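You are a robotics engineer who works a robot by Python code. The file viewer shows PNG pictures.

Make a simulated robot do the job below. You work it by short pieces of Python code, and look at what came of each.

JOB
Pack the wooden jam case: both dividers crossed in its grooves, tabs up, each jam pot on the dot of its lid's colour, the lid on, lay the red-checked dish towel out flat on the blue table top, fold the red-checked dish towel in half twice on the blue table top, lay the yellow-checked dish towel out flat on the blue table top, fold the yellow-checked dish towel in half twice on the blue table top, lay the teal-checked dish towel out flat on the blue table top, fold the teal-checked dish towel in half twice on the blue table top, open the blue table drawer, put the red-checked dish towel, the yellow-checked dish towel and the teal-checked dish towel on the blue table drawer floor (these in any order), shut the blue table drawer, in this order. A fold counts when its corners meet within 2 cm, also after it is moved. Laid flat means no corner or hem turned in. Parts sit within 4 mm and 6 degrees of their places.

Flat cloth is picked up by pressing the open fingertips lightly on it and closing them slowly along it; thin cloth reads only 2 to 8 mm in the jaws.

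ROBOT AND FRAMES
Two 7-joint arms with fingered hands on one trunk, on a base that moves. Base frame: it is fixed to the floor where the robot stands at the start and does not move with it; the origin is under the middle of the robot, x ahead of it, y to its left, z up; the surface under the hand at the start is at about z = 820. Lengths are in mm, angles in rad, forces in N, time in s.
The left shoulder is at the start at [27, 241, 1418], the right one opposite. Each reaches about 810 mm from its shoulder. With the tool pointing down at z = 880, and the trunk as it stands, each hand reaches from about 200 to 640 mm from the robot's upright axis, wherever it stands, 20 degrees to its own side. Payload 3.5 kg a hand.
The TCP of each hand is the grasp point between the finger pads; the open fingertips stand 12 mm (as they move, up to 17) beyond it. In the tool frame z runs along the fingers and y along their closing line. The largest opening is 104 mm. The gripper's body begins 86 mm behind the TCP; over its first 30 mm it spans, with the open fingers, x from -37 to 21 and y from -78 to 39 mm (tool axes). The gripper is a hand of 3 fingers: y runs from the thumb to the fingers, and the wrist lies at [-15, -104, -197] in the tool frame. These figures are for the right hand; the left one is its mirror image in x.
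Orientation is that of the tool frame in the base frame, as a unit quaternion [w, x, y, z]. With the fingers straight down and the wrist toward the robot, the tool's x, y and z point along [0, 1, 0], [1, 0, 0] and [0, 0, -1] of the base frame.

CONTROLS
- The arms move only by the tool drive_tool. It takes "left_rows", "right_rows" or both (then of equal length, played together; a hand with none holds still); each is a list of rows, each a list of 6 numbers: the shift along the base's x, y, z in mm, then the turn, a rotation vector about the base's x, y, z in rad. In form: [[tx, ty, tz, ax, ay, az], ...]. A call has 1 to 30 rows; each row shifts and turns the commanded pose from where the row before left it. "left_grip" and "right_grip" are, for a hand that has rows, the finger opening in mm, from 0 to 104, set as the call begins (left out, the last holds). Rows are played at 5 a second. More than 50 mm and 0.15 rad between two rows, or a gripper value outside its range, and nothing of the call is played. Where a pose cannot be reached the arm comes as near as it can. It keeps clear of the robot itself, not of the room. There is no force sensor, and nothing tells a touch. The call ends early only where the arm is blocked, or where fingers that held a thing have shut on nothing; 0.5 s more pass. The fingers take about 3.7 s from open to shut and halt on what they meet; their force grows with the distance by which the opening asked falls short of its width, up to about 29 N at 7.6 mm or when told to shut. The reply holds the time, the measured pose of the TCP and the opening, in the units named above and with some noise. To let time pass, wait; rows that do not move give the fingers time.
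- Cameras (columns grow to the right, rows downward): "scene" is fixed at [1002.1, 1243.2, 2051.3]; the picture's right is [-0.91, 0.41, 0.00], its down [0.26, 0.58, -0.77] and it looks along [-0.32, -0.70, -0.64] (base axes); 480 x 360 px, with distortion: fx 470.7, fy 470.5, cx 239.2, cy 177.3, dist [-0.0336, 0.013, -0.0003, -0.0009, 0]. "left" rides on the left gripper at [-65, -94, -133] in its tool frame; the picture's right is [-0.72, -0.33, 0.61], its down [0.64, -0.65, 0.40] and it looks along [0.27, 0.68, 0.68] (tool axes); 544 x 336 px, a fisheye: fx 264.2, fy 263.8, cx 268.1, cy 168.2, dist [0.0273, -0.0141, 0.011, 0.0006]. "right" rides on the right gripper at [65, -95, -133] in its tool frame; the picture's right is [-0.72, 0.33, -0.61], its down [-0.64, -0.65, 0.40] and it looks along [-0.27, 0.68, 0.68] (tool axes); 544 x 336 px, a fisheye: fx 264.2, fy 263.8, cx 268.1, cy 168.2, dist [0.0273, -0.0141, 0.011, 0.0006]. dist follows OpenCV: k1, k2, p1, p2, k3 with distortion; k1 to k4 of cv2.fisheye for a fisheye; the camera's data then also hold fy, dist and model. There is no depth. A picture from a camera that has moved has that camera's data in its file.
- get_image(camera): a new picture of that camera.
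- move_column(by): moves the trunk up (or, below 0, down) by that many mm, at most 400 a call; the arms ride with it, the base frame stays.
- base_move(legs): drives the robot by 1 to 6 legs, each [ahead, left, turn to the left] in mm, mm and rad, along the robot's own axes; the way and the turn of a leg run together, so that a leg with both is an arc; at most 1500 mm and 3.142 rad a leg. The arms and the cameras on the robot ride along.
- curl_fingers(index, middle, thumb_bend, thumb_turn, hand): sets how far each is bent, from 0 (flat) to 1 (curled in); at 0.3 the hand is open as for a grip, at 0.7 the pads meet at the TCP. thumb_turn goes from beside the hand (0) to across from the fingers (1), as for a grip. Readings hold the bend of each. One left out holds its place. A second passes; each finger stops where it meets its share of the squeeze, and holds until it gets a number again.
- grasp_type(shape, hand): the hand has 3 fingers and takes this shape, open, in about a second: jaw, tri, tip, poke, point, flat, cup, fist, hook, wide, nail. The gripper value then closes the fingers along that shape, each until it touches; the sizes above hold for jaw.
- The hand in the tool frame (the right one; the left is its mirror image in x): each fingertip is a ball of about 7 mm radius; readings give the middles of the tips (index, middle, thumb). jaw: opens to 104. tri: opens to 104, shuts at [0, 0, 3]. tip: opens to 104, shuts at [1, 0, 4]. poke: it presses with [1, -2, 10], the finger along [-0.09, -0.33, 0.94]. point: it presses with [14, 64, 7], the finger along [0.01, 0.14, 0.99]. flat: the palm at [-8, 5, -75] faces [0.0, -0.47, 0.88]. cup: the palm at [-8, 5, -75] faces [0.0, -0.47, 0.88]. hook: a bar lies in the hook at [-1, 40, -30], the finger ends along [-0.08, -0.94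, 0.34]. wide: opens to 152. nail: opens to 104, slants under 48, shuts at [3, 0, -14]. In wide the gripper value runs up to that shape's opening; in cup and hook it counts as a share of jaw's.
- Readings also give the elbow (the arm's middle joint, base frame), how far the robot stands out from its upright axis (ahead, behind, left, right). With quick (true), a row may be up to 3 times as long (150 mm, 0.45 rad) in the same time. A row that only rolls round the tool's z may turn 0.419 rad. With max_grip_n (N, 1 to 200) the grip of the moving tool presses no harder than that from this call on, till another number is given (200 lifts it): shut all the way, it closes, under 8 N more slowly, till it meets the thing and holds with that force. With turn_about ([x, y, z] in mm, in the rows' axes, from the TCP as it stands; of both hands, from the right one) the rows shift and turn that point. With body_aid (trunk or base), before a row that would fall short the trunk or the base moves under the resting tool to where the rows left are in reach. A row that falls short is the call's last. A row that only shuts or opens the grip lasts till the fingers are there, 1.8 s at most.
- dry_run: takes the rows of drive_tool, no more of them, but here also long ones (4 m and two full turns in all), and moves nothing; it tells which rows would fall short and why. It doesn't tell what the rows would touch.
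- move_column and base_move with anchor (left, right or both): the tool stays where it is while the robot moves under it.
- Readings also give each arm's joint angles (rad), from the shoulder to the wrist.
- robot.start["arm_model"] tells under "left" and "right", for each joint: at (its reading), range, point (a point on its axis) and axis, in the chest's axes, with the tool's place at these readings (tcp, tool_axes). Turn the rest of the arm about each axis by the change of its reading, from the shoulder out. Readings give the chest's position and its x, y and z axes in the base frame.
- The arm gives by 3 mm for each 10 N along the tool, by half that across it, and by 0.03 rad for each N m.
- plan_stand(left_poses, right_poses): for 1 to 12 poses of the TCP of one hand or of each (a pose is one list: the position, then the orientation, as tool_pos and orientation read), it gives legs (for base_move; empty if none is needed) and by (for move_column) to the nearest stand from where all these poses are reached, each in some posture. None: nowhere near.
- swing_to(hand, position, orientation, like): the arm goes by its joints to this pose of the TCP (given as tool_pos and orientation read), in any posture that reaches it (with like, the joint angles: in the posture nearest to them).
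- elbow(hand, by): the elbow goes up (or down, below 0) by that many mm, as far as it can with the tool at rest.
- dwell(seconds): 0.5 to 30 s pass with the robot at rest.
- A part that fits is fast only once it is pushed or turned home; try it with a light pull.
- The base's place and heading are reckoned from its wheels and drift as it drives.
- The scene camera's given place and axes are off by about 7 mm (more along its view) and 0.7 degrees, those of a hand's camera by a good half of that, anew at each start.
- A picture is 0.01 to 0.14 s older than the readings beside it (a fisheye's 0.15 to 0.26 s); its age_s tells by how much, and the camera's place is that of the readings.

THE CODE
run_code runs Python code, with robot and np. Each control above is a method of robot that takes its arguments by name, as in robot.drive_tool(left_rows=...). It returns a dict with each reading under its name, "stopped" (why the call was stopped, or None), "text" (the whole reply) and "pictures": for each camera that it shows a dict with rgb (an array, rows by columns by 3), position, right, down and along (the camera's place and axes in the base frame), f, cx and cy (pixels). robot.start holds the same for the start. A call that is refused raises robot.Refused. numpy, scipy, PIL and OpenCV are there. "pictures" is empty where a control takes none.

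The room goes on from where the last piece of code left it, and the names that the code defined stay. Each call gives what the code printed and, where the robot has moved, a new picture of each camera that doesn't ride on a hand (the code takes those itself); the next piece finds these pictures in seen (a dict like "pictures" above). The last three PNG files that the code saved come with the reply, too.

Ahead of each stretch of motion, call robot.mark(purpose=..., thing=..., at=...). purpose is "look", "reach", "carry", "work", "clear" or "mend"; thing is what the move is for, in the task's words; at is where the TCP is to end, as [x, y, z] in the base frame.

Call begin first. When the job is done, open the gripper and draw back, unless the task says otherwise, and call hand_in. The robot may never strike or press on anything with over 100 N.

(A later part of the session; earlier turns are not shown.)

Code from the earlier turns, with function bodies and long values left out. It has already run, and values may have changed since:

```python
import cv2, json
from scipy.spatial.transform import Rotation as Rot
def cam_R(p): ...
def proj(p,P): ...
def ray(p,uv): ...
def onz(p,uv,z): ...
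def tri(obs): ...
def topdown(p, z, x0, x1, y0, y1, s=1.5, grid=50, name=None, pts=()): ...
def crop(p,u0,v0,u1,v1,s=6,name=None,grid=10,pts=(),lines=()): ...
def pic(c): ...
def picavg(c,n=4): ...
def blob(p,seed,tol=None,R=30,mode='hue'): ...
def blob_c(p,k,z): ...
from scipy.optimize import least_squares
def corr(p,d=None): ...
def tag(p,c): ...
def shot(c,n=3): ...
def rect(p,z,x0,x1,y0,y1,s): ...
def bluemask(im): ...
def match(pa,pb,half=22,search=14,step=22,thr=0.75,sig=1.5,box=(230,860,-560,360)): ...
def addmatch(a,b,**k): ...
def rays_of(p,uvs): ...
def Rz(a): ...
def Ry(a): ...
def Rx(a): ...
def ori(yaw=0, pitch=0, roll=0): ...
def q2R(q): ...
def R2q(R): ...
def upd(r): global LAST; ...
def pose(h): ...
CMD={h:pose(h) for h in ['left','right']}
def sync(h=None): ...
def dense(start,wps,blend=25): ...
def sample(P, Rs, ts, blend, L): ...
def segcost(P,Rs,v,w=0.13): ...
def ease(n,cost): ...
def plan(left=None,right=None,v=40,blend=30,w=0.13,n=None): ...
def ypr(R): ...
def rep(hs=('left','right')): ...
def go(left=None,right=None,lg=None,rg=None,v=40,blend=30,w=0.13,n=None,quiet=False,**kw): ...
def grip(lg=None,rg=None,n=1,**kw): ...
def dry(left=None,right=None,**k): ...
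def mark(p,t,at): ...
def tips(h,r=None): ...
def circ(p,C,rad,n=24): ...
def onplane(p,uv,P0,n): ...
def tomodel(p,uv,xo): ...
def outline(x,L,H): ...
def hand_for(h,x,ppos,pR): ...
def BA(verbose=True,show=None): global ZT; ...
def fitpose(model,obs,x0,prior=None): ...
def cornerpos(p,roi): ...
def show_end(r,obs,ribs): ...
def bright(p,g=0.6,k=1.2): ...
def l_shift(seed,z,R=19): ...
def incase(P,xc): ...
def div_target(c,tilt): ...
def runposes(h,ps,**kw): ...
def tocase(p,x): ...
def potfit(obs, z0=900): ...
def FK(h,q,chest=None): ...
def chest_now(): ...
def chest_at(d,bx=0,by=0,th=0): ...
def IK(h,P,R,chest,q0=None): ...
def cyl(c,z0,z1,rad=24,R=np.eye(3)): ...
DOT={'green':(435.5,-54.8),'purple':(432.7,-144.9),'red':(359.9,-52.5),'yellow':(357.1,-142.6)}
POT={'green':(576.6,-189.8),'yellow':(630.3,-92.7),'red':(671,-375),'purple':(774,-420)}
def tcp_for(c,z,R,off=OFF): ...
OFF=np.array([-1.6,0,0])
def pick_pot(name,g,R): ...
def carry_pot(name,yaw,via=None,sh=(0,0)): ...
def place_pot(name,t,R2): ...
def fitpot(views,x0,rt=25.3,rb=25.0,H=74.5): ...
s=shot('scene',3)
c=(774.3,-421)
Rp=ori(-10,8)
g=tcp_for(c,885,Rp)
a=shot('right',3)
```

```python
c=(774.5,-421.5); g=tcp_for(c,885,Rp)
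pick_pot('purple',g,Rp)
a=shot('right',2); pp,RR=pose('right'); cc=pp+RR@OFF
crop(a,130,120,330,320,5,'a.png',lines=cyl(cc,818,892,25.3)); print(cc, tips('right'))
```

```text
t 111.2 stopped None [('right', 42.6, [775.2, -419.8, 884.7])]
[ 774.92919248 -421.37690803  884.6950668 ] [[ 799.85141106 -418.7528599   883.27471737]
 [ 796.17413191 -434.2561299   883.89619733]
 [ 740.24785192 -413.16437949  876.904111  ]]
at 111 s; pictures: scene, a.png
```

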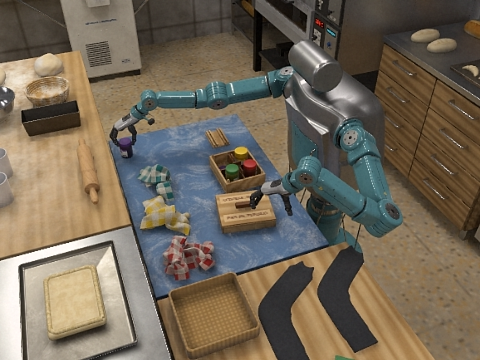

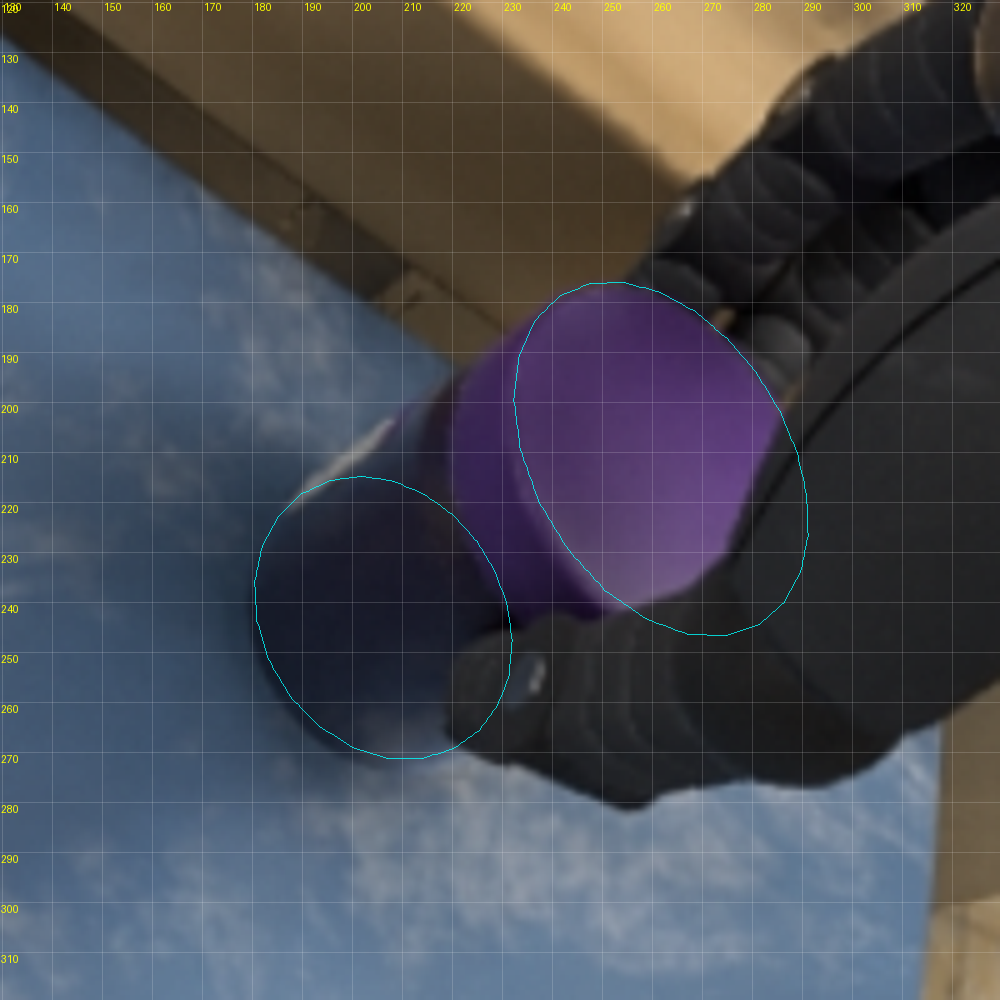

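```python
p,R=CMD['right']; R2=ori(62,8); t=tcp_for(np.array(DOT['purple']),893,R2,OFF)
wp=[(p+[-12,5,60],R),(p+[-45,25,95],R),(t+[0,0,90],R2),(t+[0,0,72],R2)]
dry(right=wp,v=36,blend=30)
mark('carry','purple jam pot',t)
go(right=wp,v=36,blend=30)
a=shot('right',3); pp,RR=pose('right'); cc=pp+RR@OFF
crop(a,130,120,330,320,5,'a.png',lines=cyl(cc,pp[2]-66.9,pp[2]+7.6,25.3)+cyl(np.array(DOT['purple']),826,826,26))
l=shot('left',3)
crop(l,0,0,544,336,2,'b.png',grid=0,lines=cyl(cc,pp[2]-66.9,pp[2]+7.6,25.3))
```

```text
16 every row is in reach
right fingertips at the last pose, as now bent (base frame): [[438.0, -120.0, 964.0], [452.0, -128.0, 965.0], [416.0, -175.0, 957.0]]
t 114.9 rows 16 stopped None
right [ 431.3 -143.6  964.4] [62.4  7.7 -0.2] w 41.2 err [ 0.   0.5 -0.6] [-0.3 -0.1  0.4] q [0.88, 0.62, -0.27, 2.29, 1.32, -1.68, -0.02] elb [271.0, -409.0, 934.0]
at 115 s; pictures: scene, a.png, b.png
```

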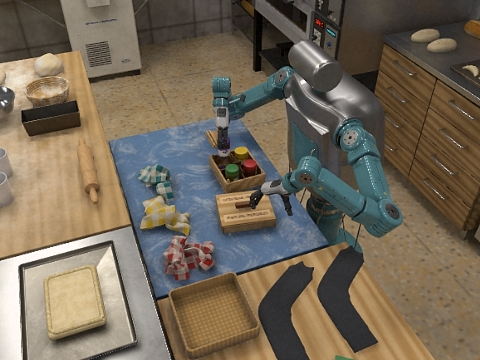

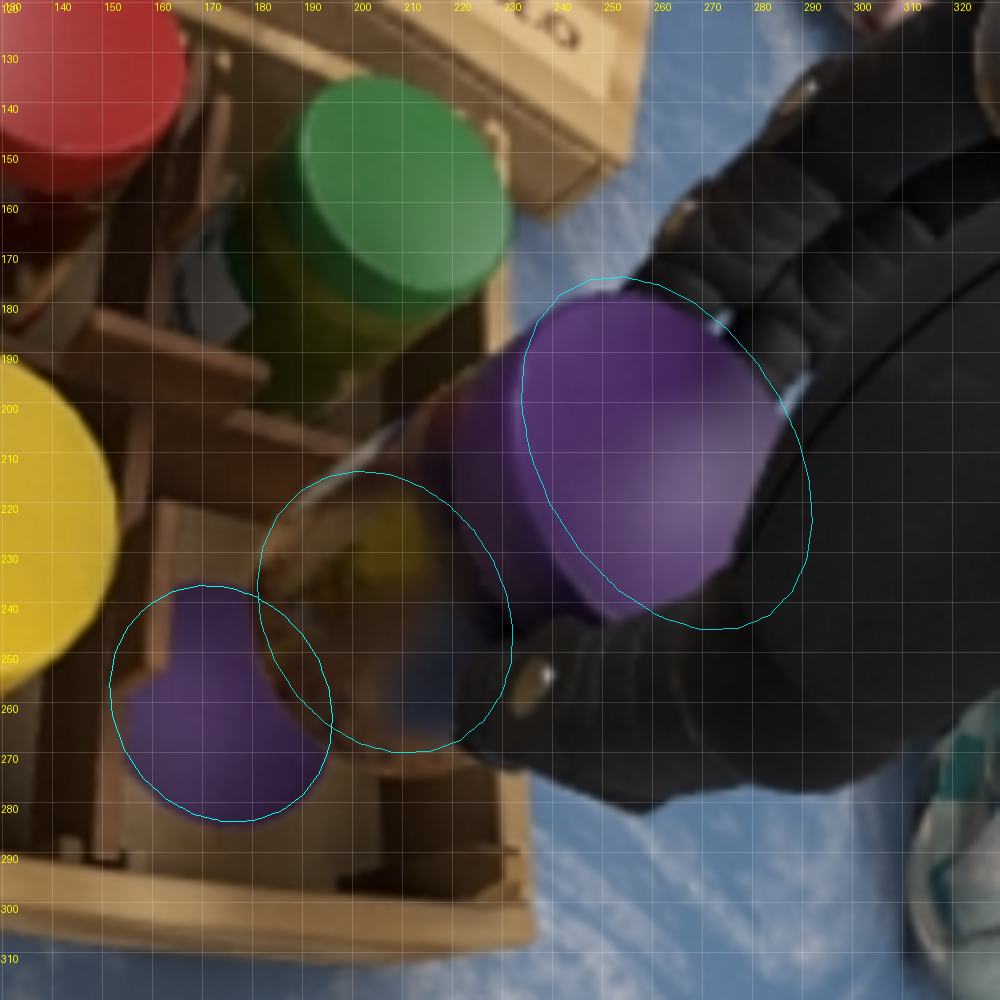

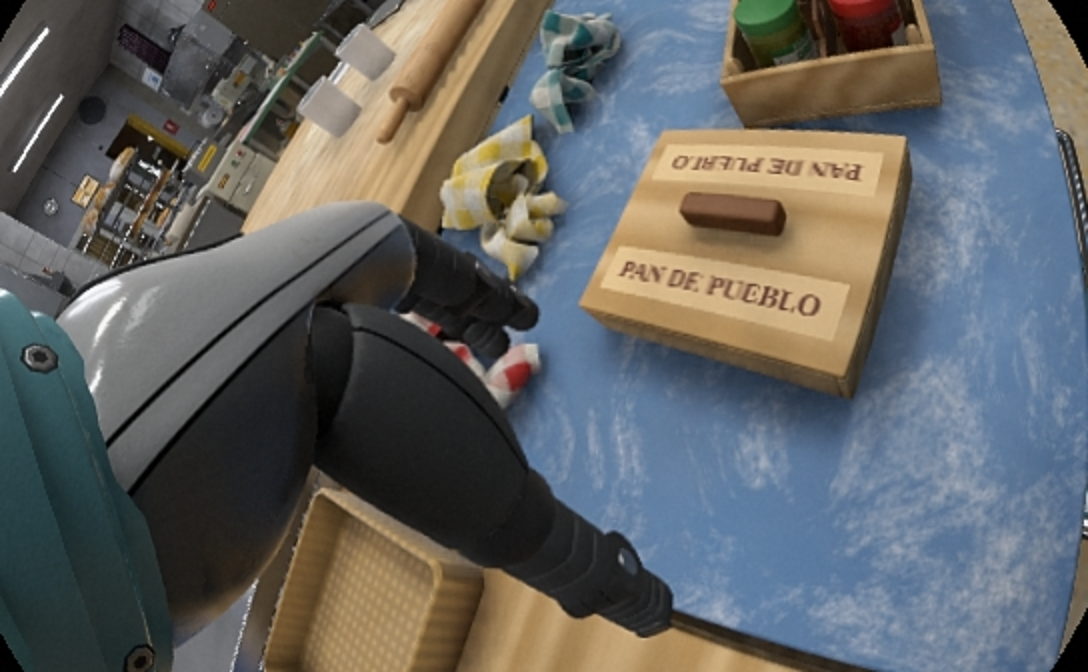

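```python
crop(bright(a,0.75,1.2),170,165,300,290,8,'a.png')
```

```text
at 115 s; pictures: a.png
```

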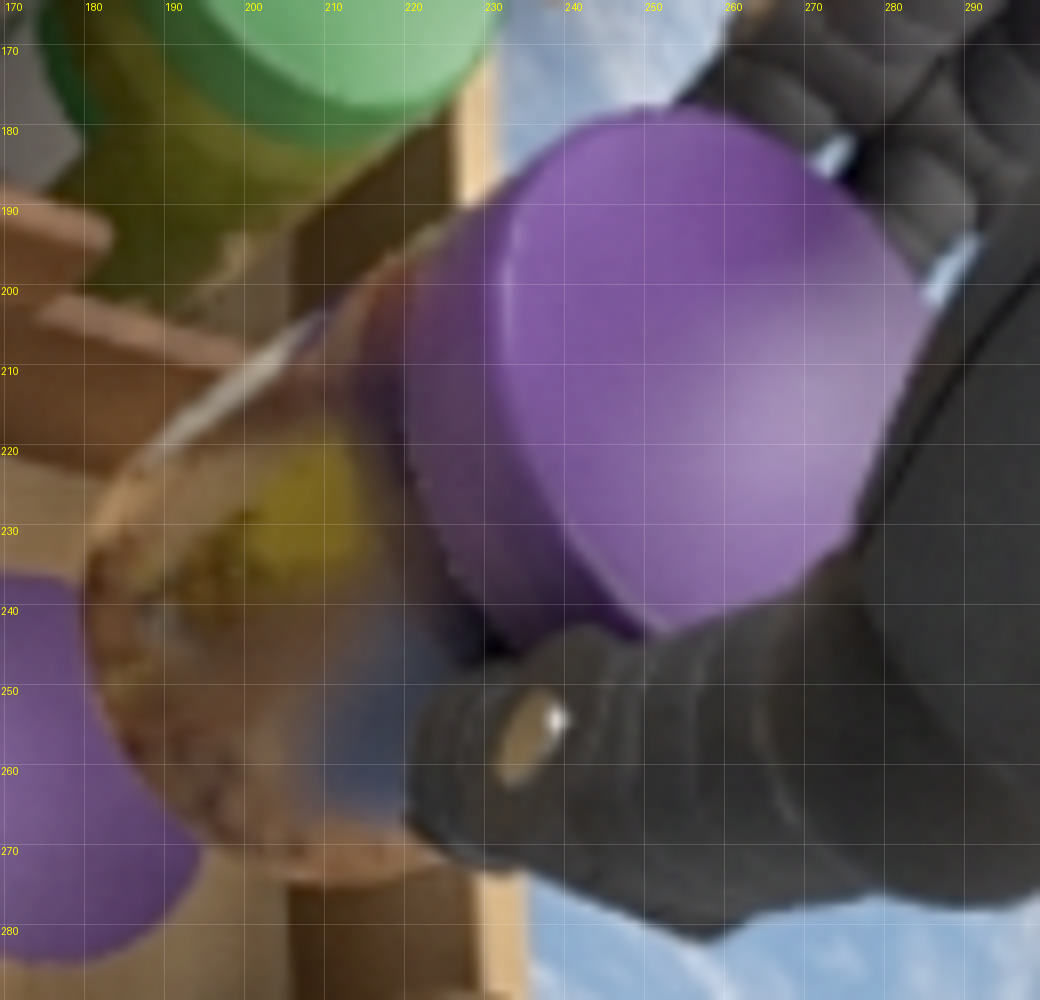

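```python
top=[(252,177.3),(262,179.5),(272,186.5),(284,200),(243,179.5),(232.5,198),(232.7,210),(238,228),(248,241)]
bot=[(179.5,240),(181,251),(186,260.5),(194.5,269.5),(205,274.3),(213,275),(221,273.3),(181,229)]
x=fitpot([(a,top,bot)],[cc[0],cc[1],pp[2]-66.9,0,0])
Rt=Rot.from_rotvec([x[3],x[4],0]).as_matrix(); print('top',x[:3]+Rt@[0,0,74.5], 'expected',cc, pp[2]-66.9)
```

```text
[-0.6, -0.5, 0.4, 0.2, -0.3, 0.7, 0.5, -0.6, -0.5, 0.1, 0.1, 0.4, 0.1, 0.1, -0.2, -1.0, -0.9]
bottom [ 428.7 -150.1  901.6] tilt [-0.  -0.2]
top [ 428.45754442 -149.99458134  976.13695637] expected [ 432.71773047 -144.34162019  964.40630943] 897.5
at 115 s; pictures: none, as the robot has not moved
```

```python
def fitpot2(views,x0,zs=0.3,rt=25.3,rb=25.0,H=74.5):
    t=np.linspace(0,2*np.pi,181); U=np.c_[np.cos(t),np.sin(t),0*t]
    def f(x):
        R=Rot.from_rotvec([x[3],x[4],0]).as_matrix(); out=[]
        for p,top,bot in views:
            for pts,C in ((top,x[:3]+(U*(rt+x[5])+[0,0,H-0.7])@R.T),(bot,x[:3]+(U*(rb+x[5])+[0,0,1.5])@R.T)):
                c=proj(p,C)
                for q in pts:
                    d=np.linalg.norm(c-q,axis=1); i=d.argmin(); tg=c[(i+1)%180]-c[i-1]; n=np.array([tg[1],-tg[0]])/np.linalg.norm(tg); out.append((q-c[i])@n)
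        return np.r_[np.array(out)/0.6,(x-x0)/[6,6,zs,.05,.05,1]]
    x0=np.r_[x0,0.]
    s=least_squares(f,x0,x_scale=[1,1,1,.02,.02,1]); x=s.x; print((s.fun[:-6]*.6).round(1).tolist()); print('bottom',x[:3].round(1),'tilt',np.degrees(x[3:5]).round(1),'dr',x[5].round(2)); return x
x=fitpot2([(a,top,bot)],[cc[0],cc[1],pp[2]-66.9,0,0])
s=shot('scene',6)
crop(s,205,120,265,190,14,'b.png',lines=cyl(cc,pp[2]-66.9,pp[2]+7.6,25.3)+cyl(DOT['green'],826,900.5,25.3)+cyl(DOT['yellow'],826,900.5,25.3))
```

```text
[-0.3, -0.3, 0.5, 0.2, -0.2, 0.4, 0.3, -0.5, -0.0, 0.2, -0.1, 0.1, -0.0, 0.1, 0.1, -0.5, -0.3]
bottom [ 431.6 -147.8  897.5] tilt [0.  0.9] dr 1.43
at 115 s; pictures: b.png
```

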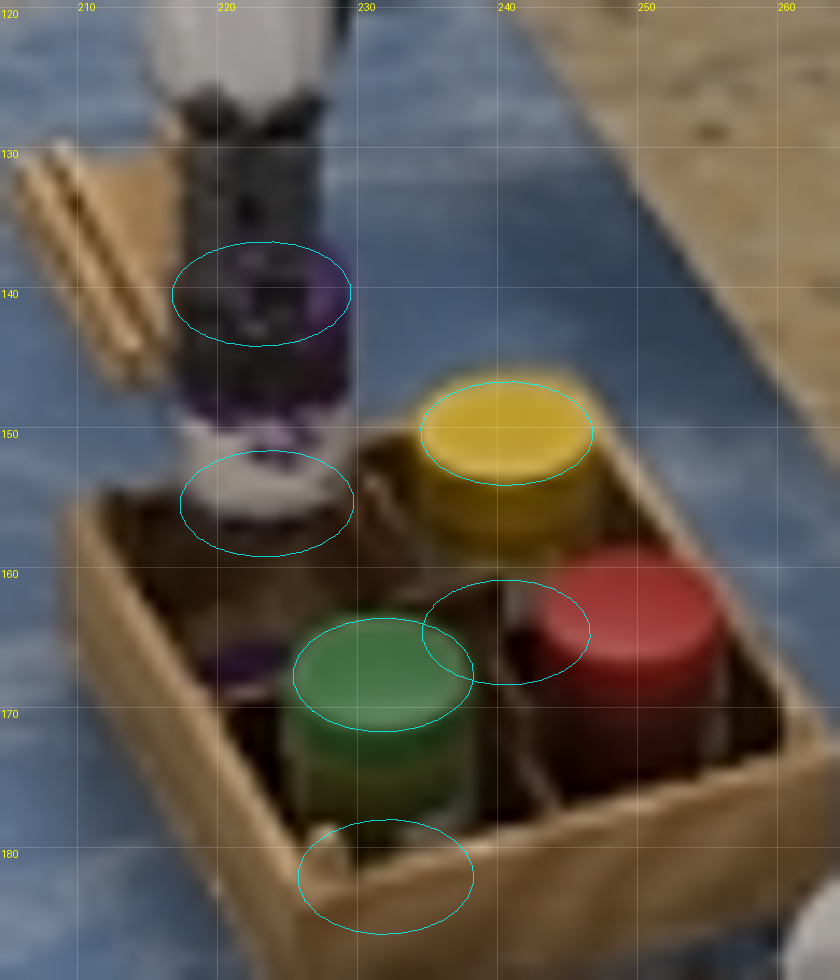

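```python
t2=t+[1.1,2.2,0]
place_pot('purple',t2,R2)
a=shot('right',3)
crop(bright(a,0.8,1.1),150,130,330,310,5,'a.png',lines=cyl(DOT['purple'],826,900.5,25.3))
```

```text
t 116.6 None
right [ 433.4 -141.7  893.1] [62.3  7.8 -0.2] w 41.2 err [1.  0.2 0.1] [-0.2 -0.1  0.3] q [0.64, 0.63, -0.29, 2.28, 1.18, -1.54, -0.18] elb [224.0, -411.0, 899.0]
t 118.1 stopped None [('right', 63.0, [433.3, -141.7, 892.1])]
at 118 s; pictures: scene, a.png
```

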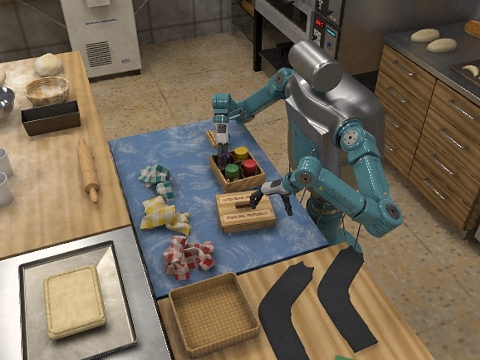

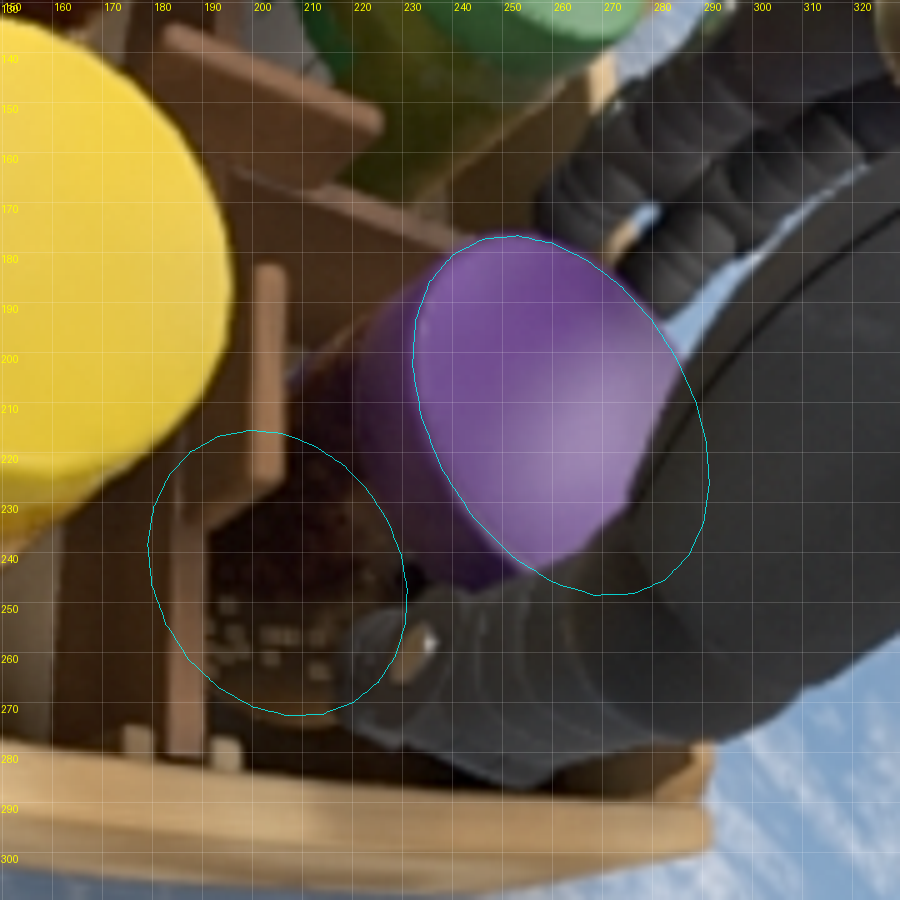

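```python
p,R=CMD['right']
LC=np.array([463.4,123.3]); Rl=ori(76)
gl=tcp_for(LC,872,Rl,np.array([-1.5,0,0]))
wp=[(p+[0,0,58],R),(gl+[0,-60,78],Rl),(gl+[0,0,55],Rl)]
dry(right=wp+[(gl,Rl)],v=40,blend=25)
mark('reach','lid',gl)
go(right=wp,v=40,blend=25)
a=shot('right',3); l=shot('left',3)
def boxl(c,yaw,lx,ly,z0,z1):
    R=Rz(yaw); P=[np.r_[c[0],c[1],0]+R@[sx*lx/2,sy*ly/2,0] for sx,sy in [(1,1),(1,-1),(-1,-1),(-1,1),(1,1)]]
    return [[q+[0,0,z1] for q in P],[q+[0,0,z0] for q in P]]
L=boxl(LC,-14,196,165,818,859)+boxl(LC,-14,68,17,859,877)
crop(a,60,40,400,336,3,'a.png',grid=20,lines=L)
crop(l,270,30,480,220,5,'b.png',grid=20,lines=L)
```

```text
12 every row is in reach
right fingertips at the last pose, as now bent (base frame): [[466.0, 162.0, 867.0], [482.0, 158.0, 867.0], [453.0, 85.0, 869.0]]
t 120.5 rows 10 stopped None
right [462.4 124.6 926.5] [76.2 -0.2 -0.1] w 62.8 err [ 0.5  0.9 -0.5] [-0.2 -0.1  0.2] q [1.33, -0.0, -1.0, 1.62, 1.06, -1.46, 0.01] elb [373.0, -215.0, 995.0]
at 121 s; pictures: scene, a.png, b.png
```

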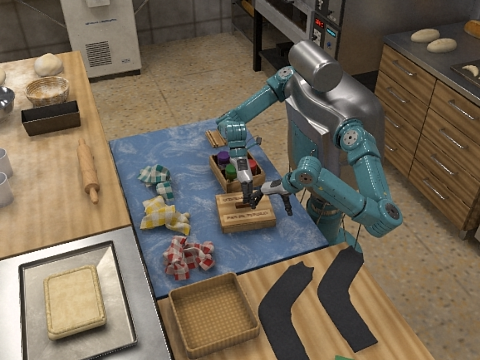

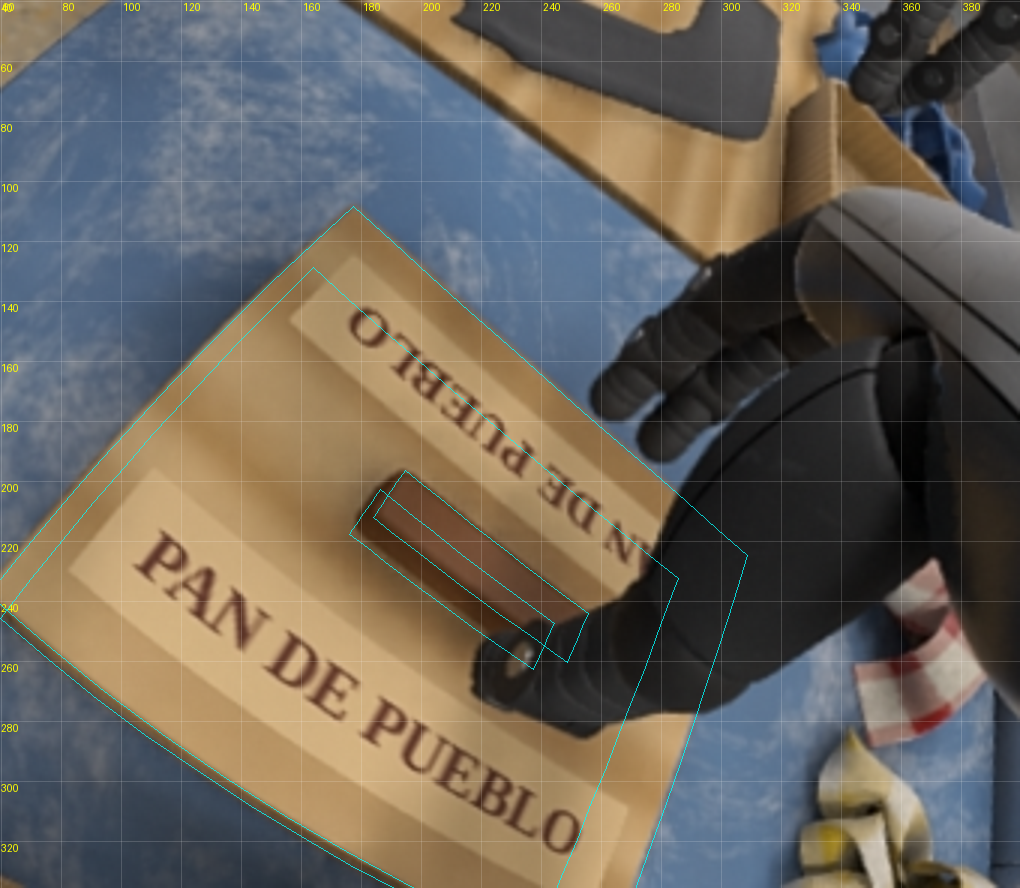

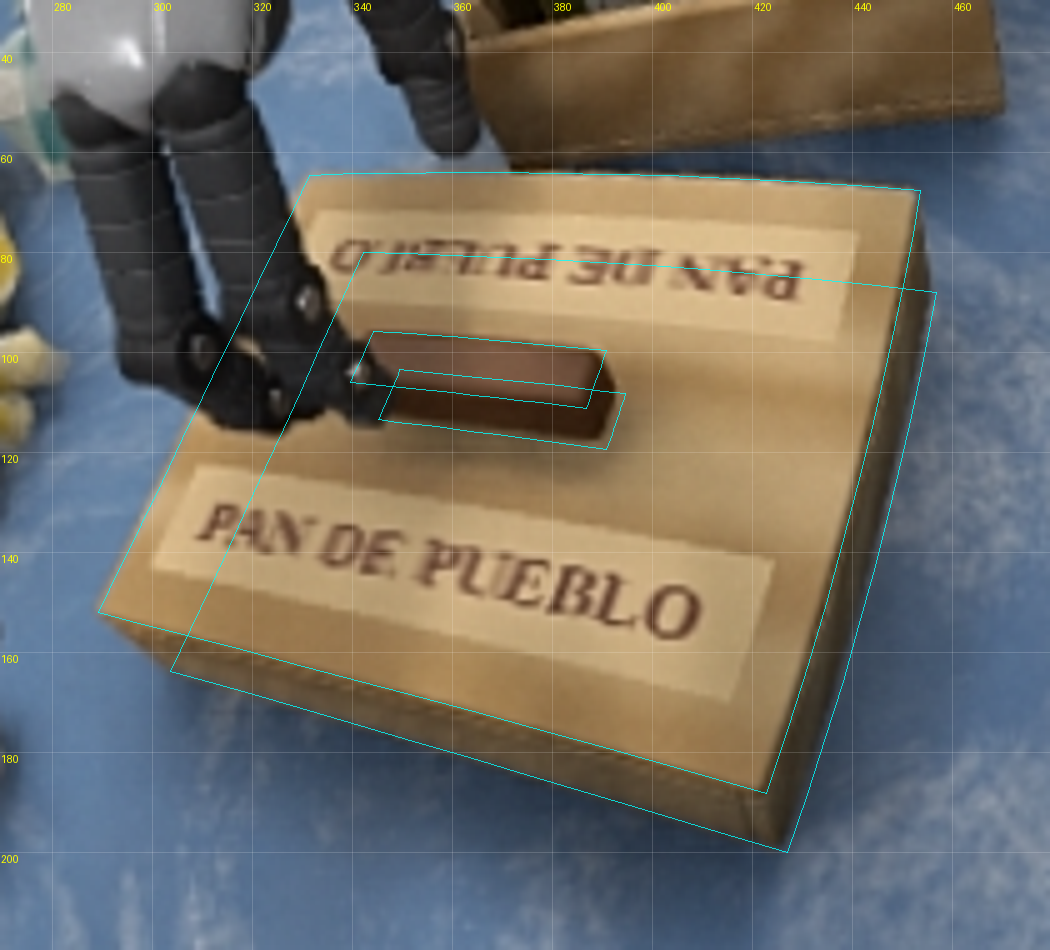

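```python
mark('reach','lid',gl)
go(right=[(gl+[0,0,1],Rl)],v=16,rg=42,quiet=True)
grip(rg=0,max_grip_n=24)
rep(['right']); print(tips('right'))
a=shot('right',3); l=shot('left',3)
crop(a,60,40,400,336,3,'a.png',grid=20,lines=L)
crop(l,270,30,480,220,5,'b.png',grid=20,lines=L)
```

```text
t 124.1 stopped None [('right', 12.8, [462.8, 123.7, 872.5])]
right [462.8 123.7 872.5] [76.2 -0.1 -0.1] w 12.8 err [ 0.9  0.  -0.5] [-0.1 -0.1  0.2] q [1.23, 0.03, -1.06, 1.61, 0.99, -1.36, -0.03] elb [359.0, -224.0, 966.0]
[[459.57441844 136.11886859 868.46672261]
 [475.25541121 133.30186406 868.20035604]
 [459.49650208 109.37043893 870.22610882]]
at 124 s; pictures: scene, a.png, b.png
```

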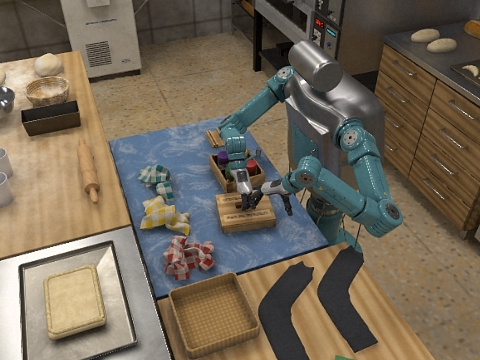

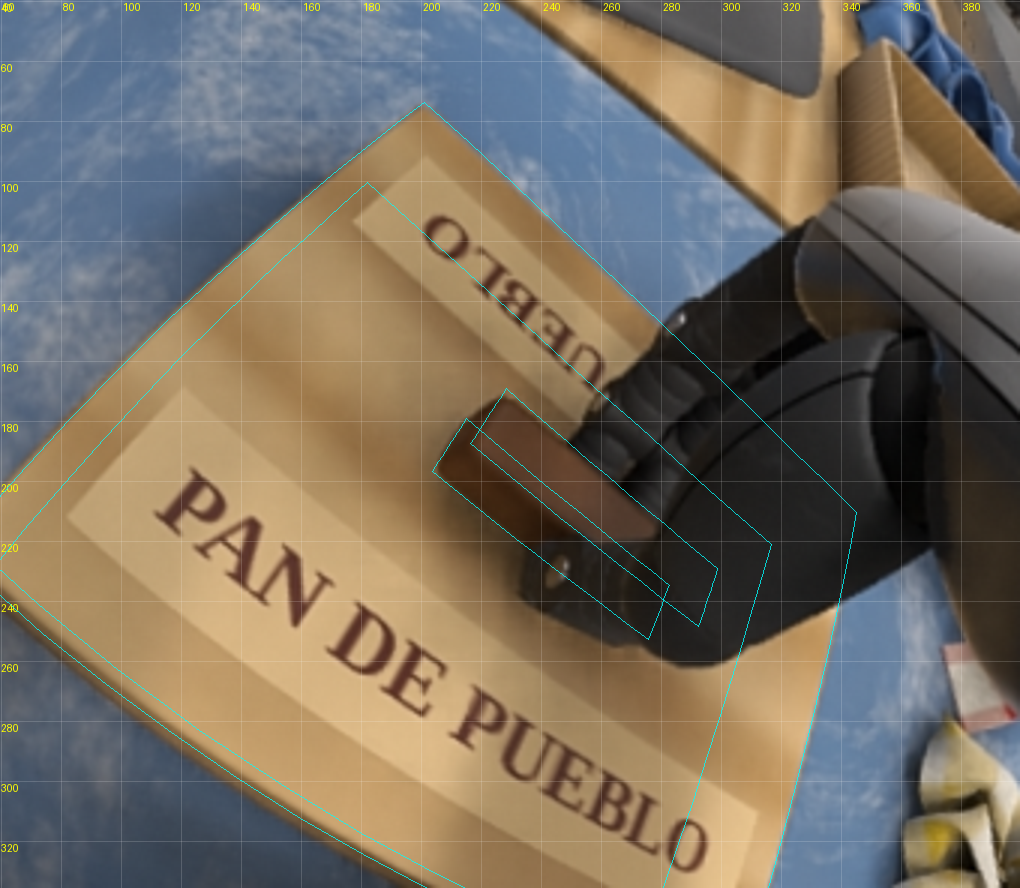

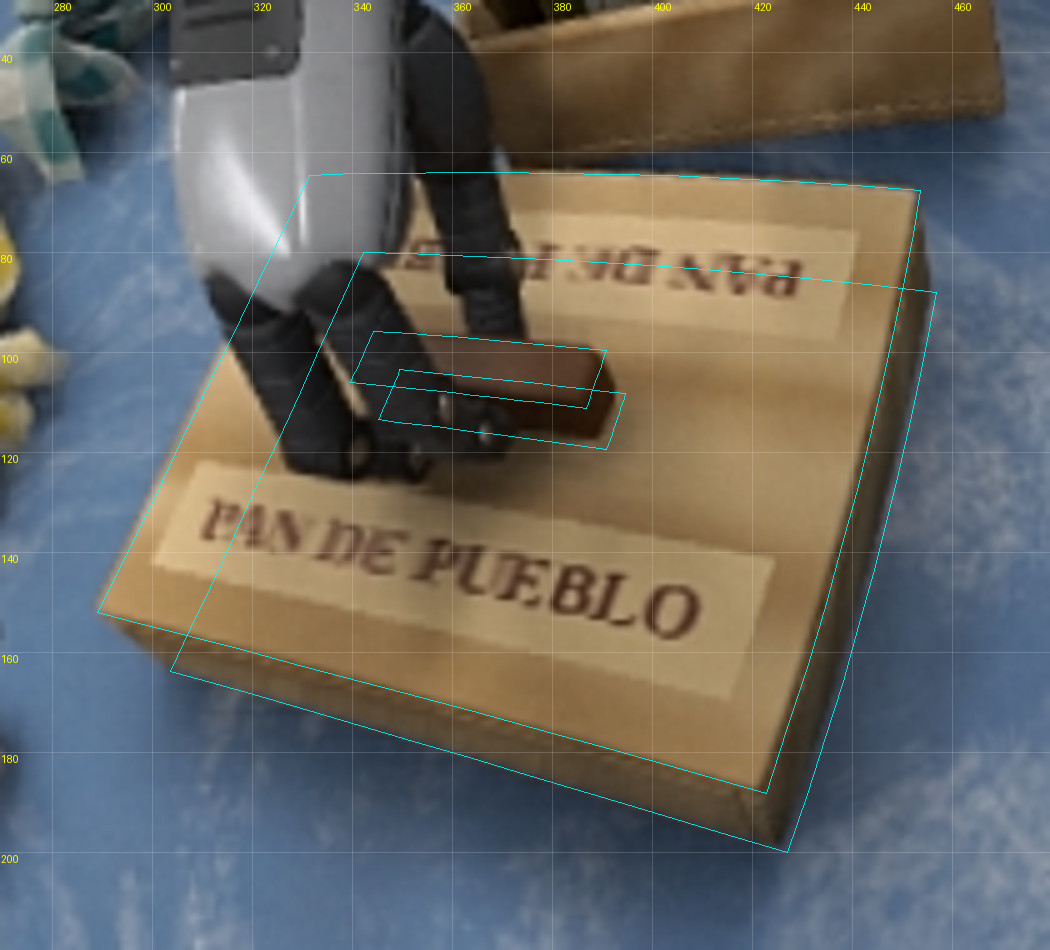

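```python
pp,RR=pose('right'); A0=a
Rlid=Rz(-14); lid_in=(RR.T@(np.r_[LC,817.8]-pp),RR.T@Rlid)
CC=np.array([396.3,-98.7]); CY=-1.75
Rt=Rz(CY-90); Rh=Rt@lid_in[1].T; th=np.r_[CC,874]-Rh@lid_in[0]; print(th,ypr(Rh))
Rh=ori(ypr(Rh)[0]); 
p,R=CMD['right']
wp=[(p+[0,0,100],R),(th+[0,0,50],Rh),(th+[0,0,38],Rh)]
dry(right=wp+[(th,Rh)],v=32,blend=20,w=0.11)
mark('carry','lid',th)
go(right=wp,v=32,blend=20,w=0.11)
def lidlines():
    pp,RR=pose('right'); c=pp+RR@lid_in[0]; R=RR@lid_in[1]
    return [[c+R@q for q in ln] for ln in boxl((0,0),0,196,165,0,41.2)+boxl((0,0),0,68,17,41.2,59)]
CL=boxl(CC,CY,165,196,817.8,874)
a=shot('right',3); l=shot('left',3); s=shot('scene',4)
crop(a,0,0,400,336,3,'a.png',grid=20,lines=lidlines()+CL)
crop(l,320,0,500,100,6,'b.png',grid=20,lines=lidlines()+CL)
crop(s,195,115,280,205,10,'c.png',grid=10,lines=lidlines()+CL)
```

```text
[396.56358584 -98.02879027 928.7       ] [-1.5 -0.1 -0.1]
19 every row is in reach
right fingertips at the last pose, as now bent (base frame): [[409.0, -92.0, 924.0], [409.0, -108.0, 924.0], [382.0, -97.0, 926.0]]
t 128.2 rows 18 stopped None
right [396.6 -98.5 965.7] [-1.3 -0.   0. ] w 12.4 err [ 0.  -0.5 -1. ] [0.  0.  0.2] q [1.83, 0.57, -1.4, 2.49, 1.13, -1.87, 1.83] elb [363.0, -380.0, 1133.0]
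at 128 s; pictures: scene, a.png, b.png, c.png
```

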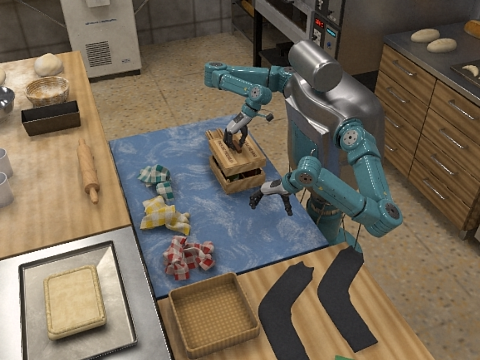

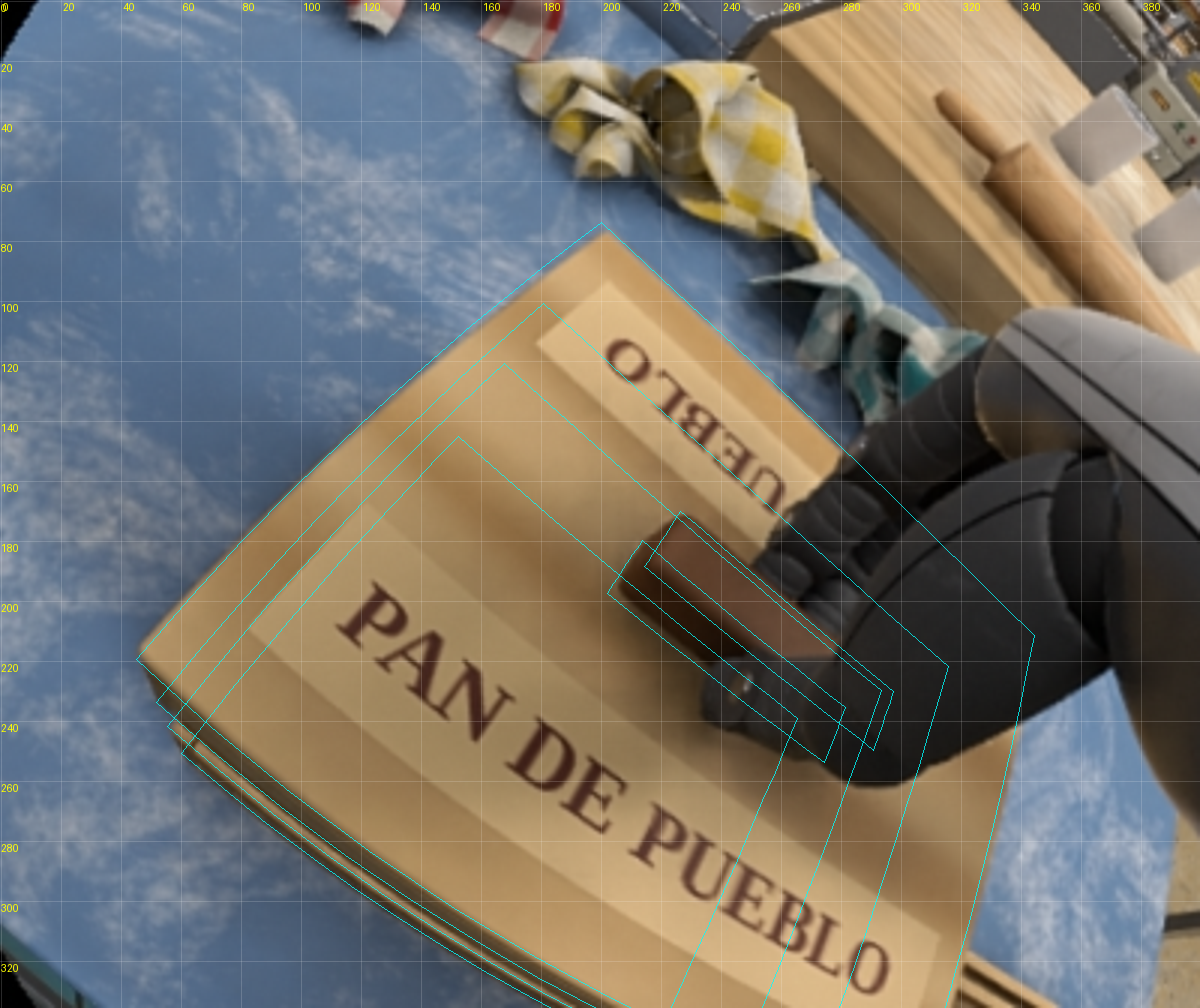

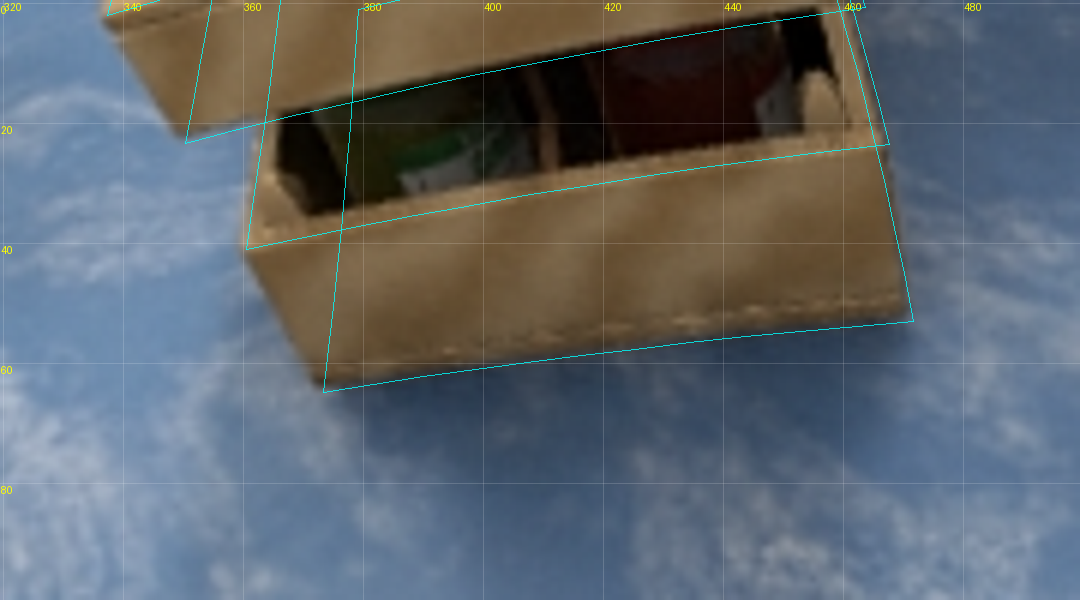

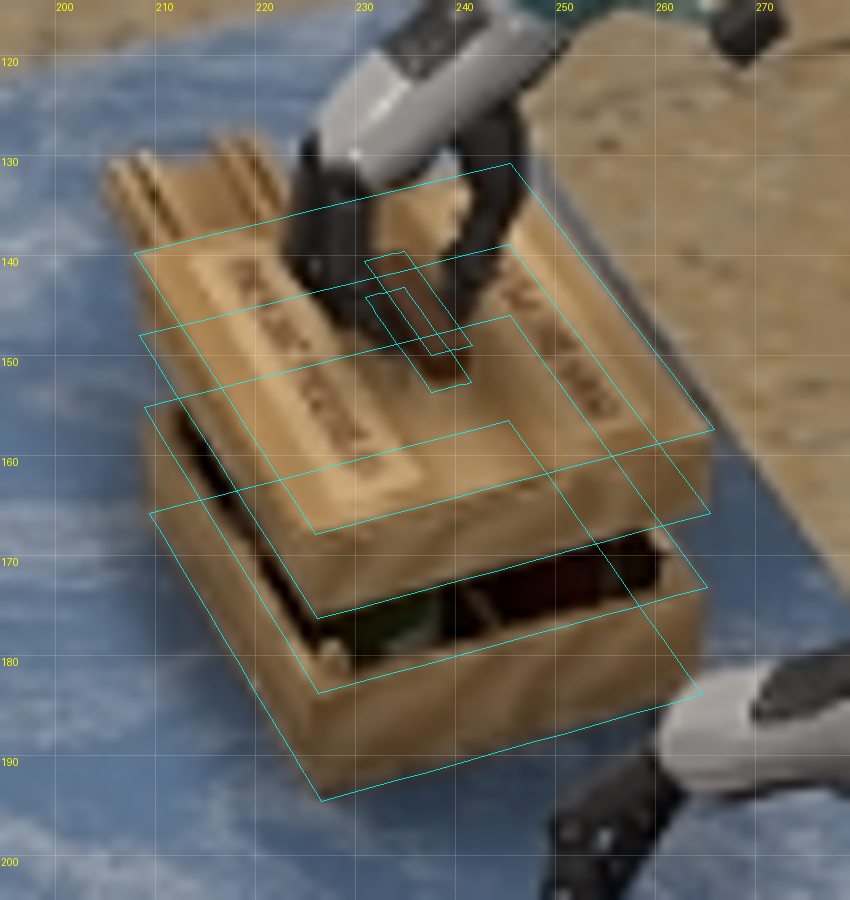

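```python
g0=cv2.cvtColor(A0['rgb'],cv2.COLOR_RGB2GRAY); g1=cv2.cvtColor(a['rgb'],cv2.COLOR_RGB2GRAY)
m=np.zeros_like(g0); 
for poly in ([(185,110),(203,95),(268,150),(250,172)],[(88,210),(120,175),(310,305),(295,332),(240,325)]):
    cv2.fillPoly(m,[np.array(poly,np.int32)],255)
f0=cv2.goodFeaturesToTrack(g0,60,0.02,5,mask=m)
cl=cv2.createCLAHE(3,(16,10))
f1,st,er=cv2.calcOpticalFlowPyrLK(cl.apply(g0),cl.apply(g1),f0,None,winSize=(13,13),maxLevel=1)
f0=f0[:,0];f1=f1[:,0]
P0=np.array([onz(A0,u,859) for u in f0]); Pl=(P0-np.r_[LC,817.8])@Rlid
pp,RR=pose('right'); c0=pp+RR@lid_in[0]; R0=RR@lid_in[1]
def f(x):
    R=Rot.from_rotvec(x[3:]).as_matrix()@R0; piv=pp-[0,0,4]
    W=piv+((c0+Pl@R0.T)-piv)@Rot.from_rotvec(x[3:]).as_matrix().T+x[:3]
    return np.r_[(proj(a,W)-f1).ravel(),x[:3]/2]
s_=least_squares(f,np.zeros(6),loss='soft_l1',f_scale=0.3); x=s_.x
print(len(f0),x[:3].round(2),np.degrees(x[3:]).round(2),np.median(abs(s_.fun)))
dR=Rot.from_rotvec(x[3:]).as_matrix(); piv=pp-[0,0,4]
c1=piv+dR@(c0-piv)+x[:3]; R1=dR@R0; print(c1,np.degrees(Rot.from_matrix(R1@Rt.T).as_rotvec()))
```

```text
60 [ 1.57 -0.78  0.08] [-0.68  0.86 -0.77] 0.09515556104477696
[ 397.23452027 -100.42813006  911.09746639] [-0.55382828  0.75990686 -0.53858979]
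at 128 s; pictures: none, as the robot has not moved
```

```python
lid_in=(RR.T@(c1-pp),RR.T@R1)
Rm=Rt@lid_in[1].T; tm=np.r_[CC+[0,-0.3],874]-Rm@lid_in[0]
ep=pp-CMD['right'][0]; eR=RR@CMD['right'][1].T
Rc=eR.T@Rm; tc=tm-ep; print(tc,ypr(Rc))
mark('carry','lid',tc)
runposes('right',[(tc+[0,0,z],Rc) for z in [33,25,18,13,9,6,3,1,0]])
a=shot('right',3); l=shot('left',3); s=shot('scene',4)
crop(a,0,0,400,336,3,'a.png',grid=20,lines=lidlines())
crop(l,320,0,500,100,6,'b.png',grid=20)
crop(s,195,115,280,205,10,'c.png',grid=10)
```

```text
[394.88923926 -97.13792623 929.60525292] [-1.   0.7  0.6]
t 130.2 None
right [396.9 -96.6 928.7] [-0.8  0.2  0.4] w 12.2 err [ 2.   0.5 -0.9] [-0.2  0.5  0.2] q [1.87, 0.58, -1.6, 2.51, 1.02, -1.74, 1.9] elb [361.0, -382.0, 1137.0]
at 130 s; pictures: scene, a.png, b.png, c.png
```

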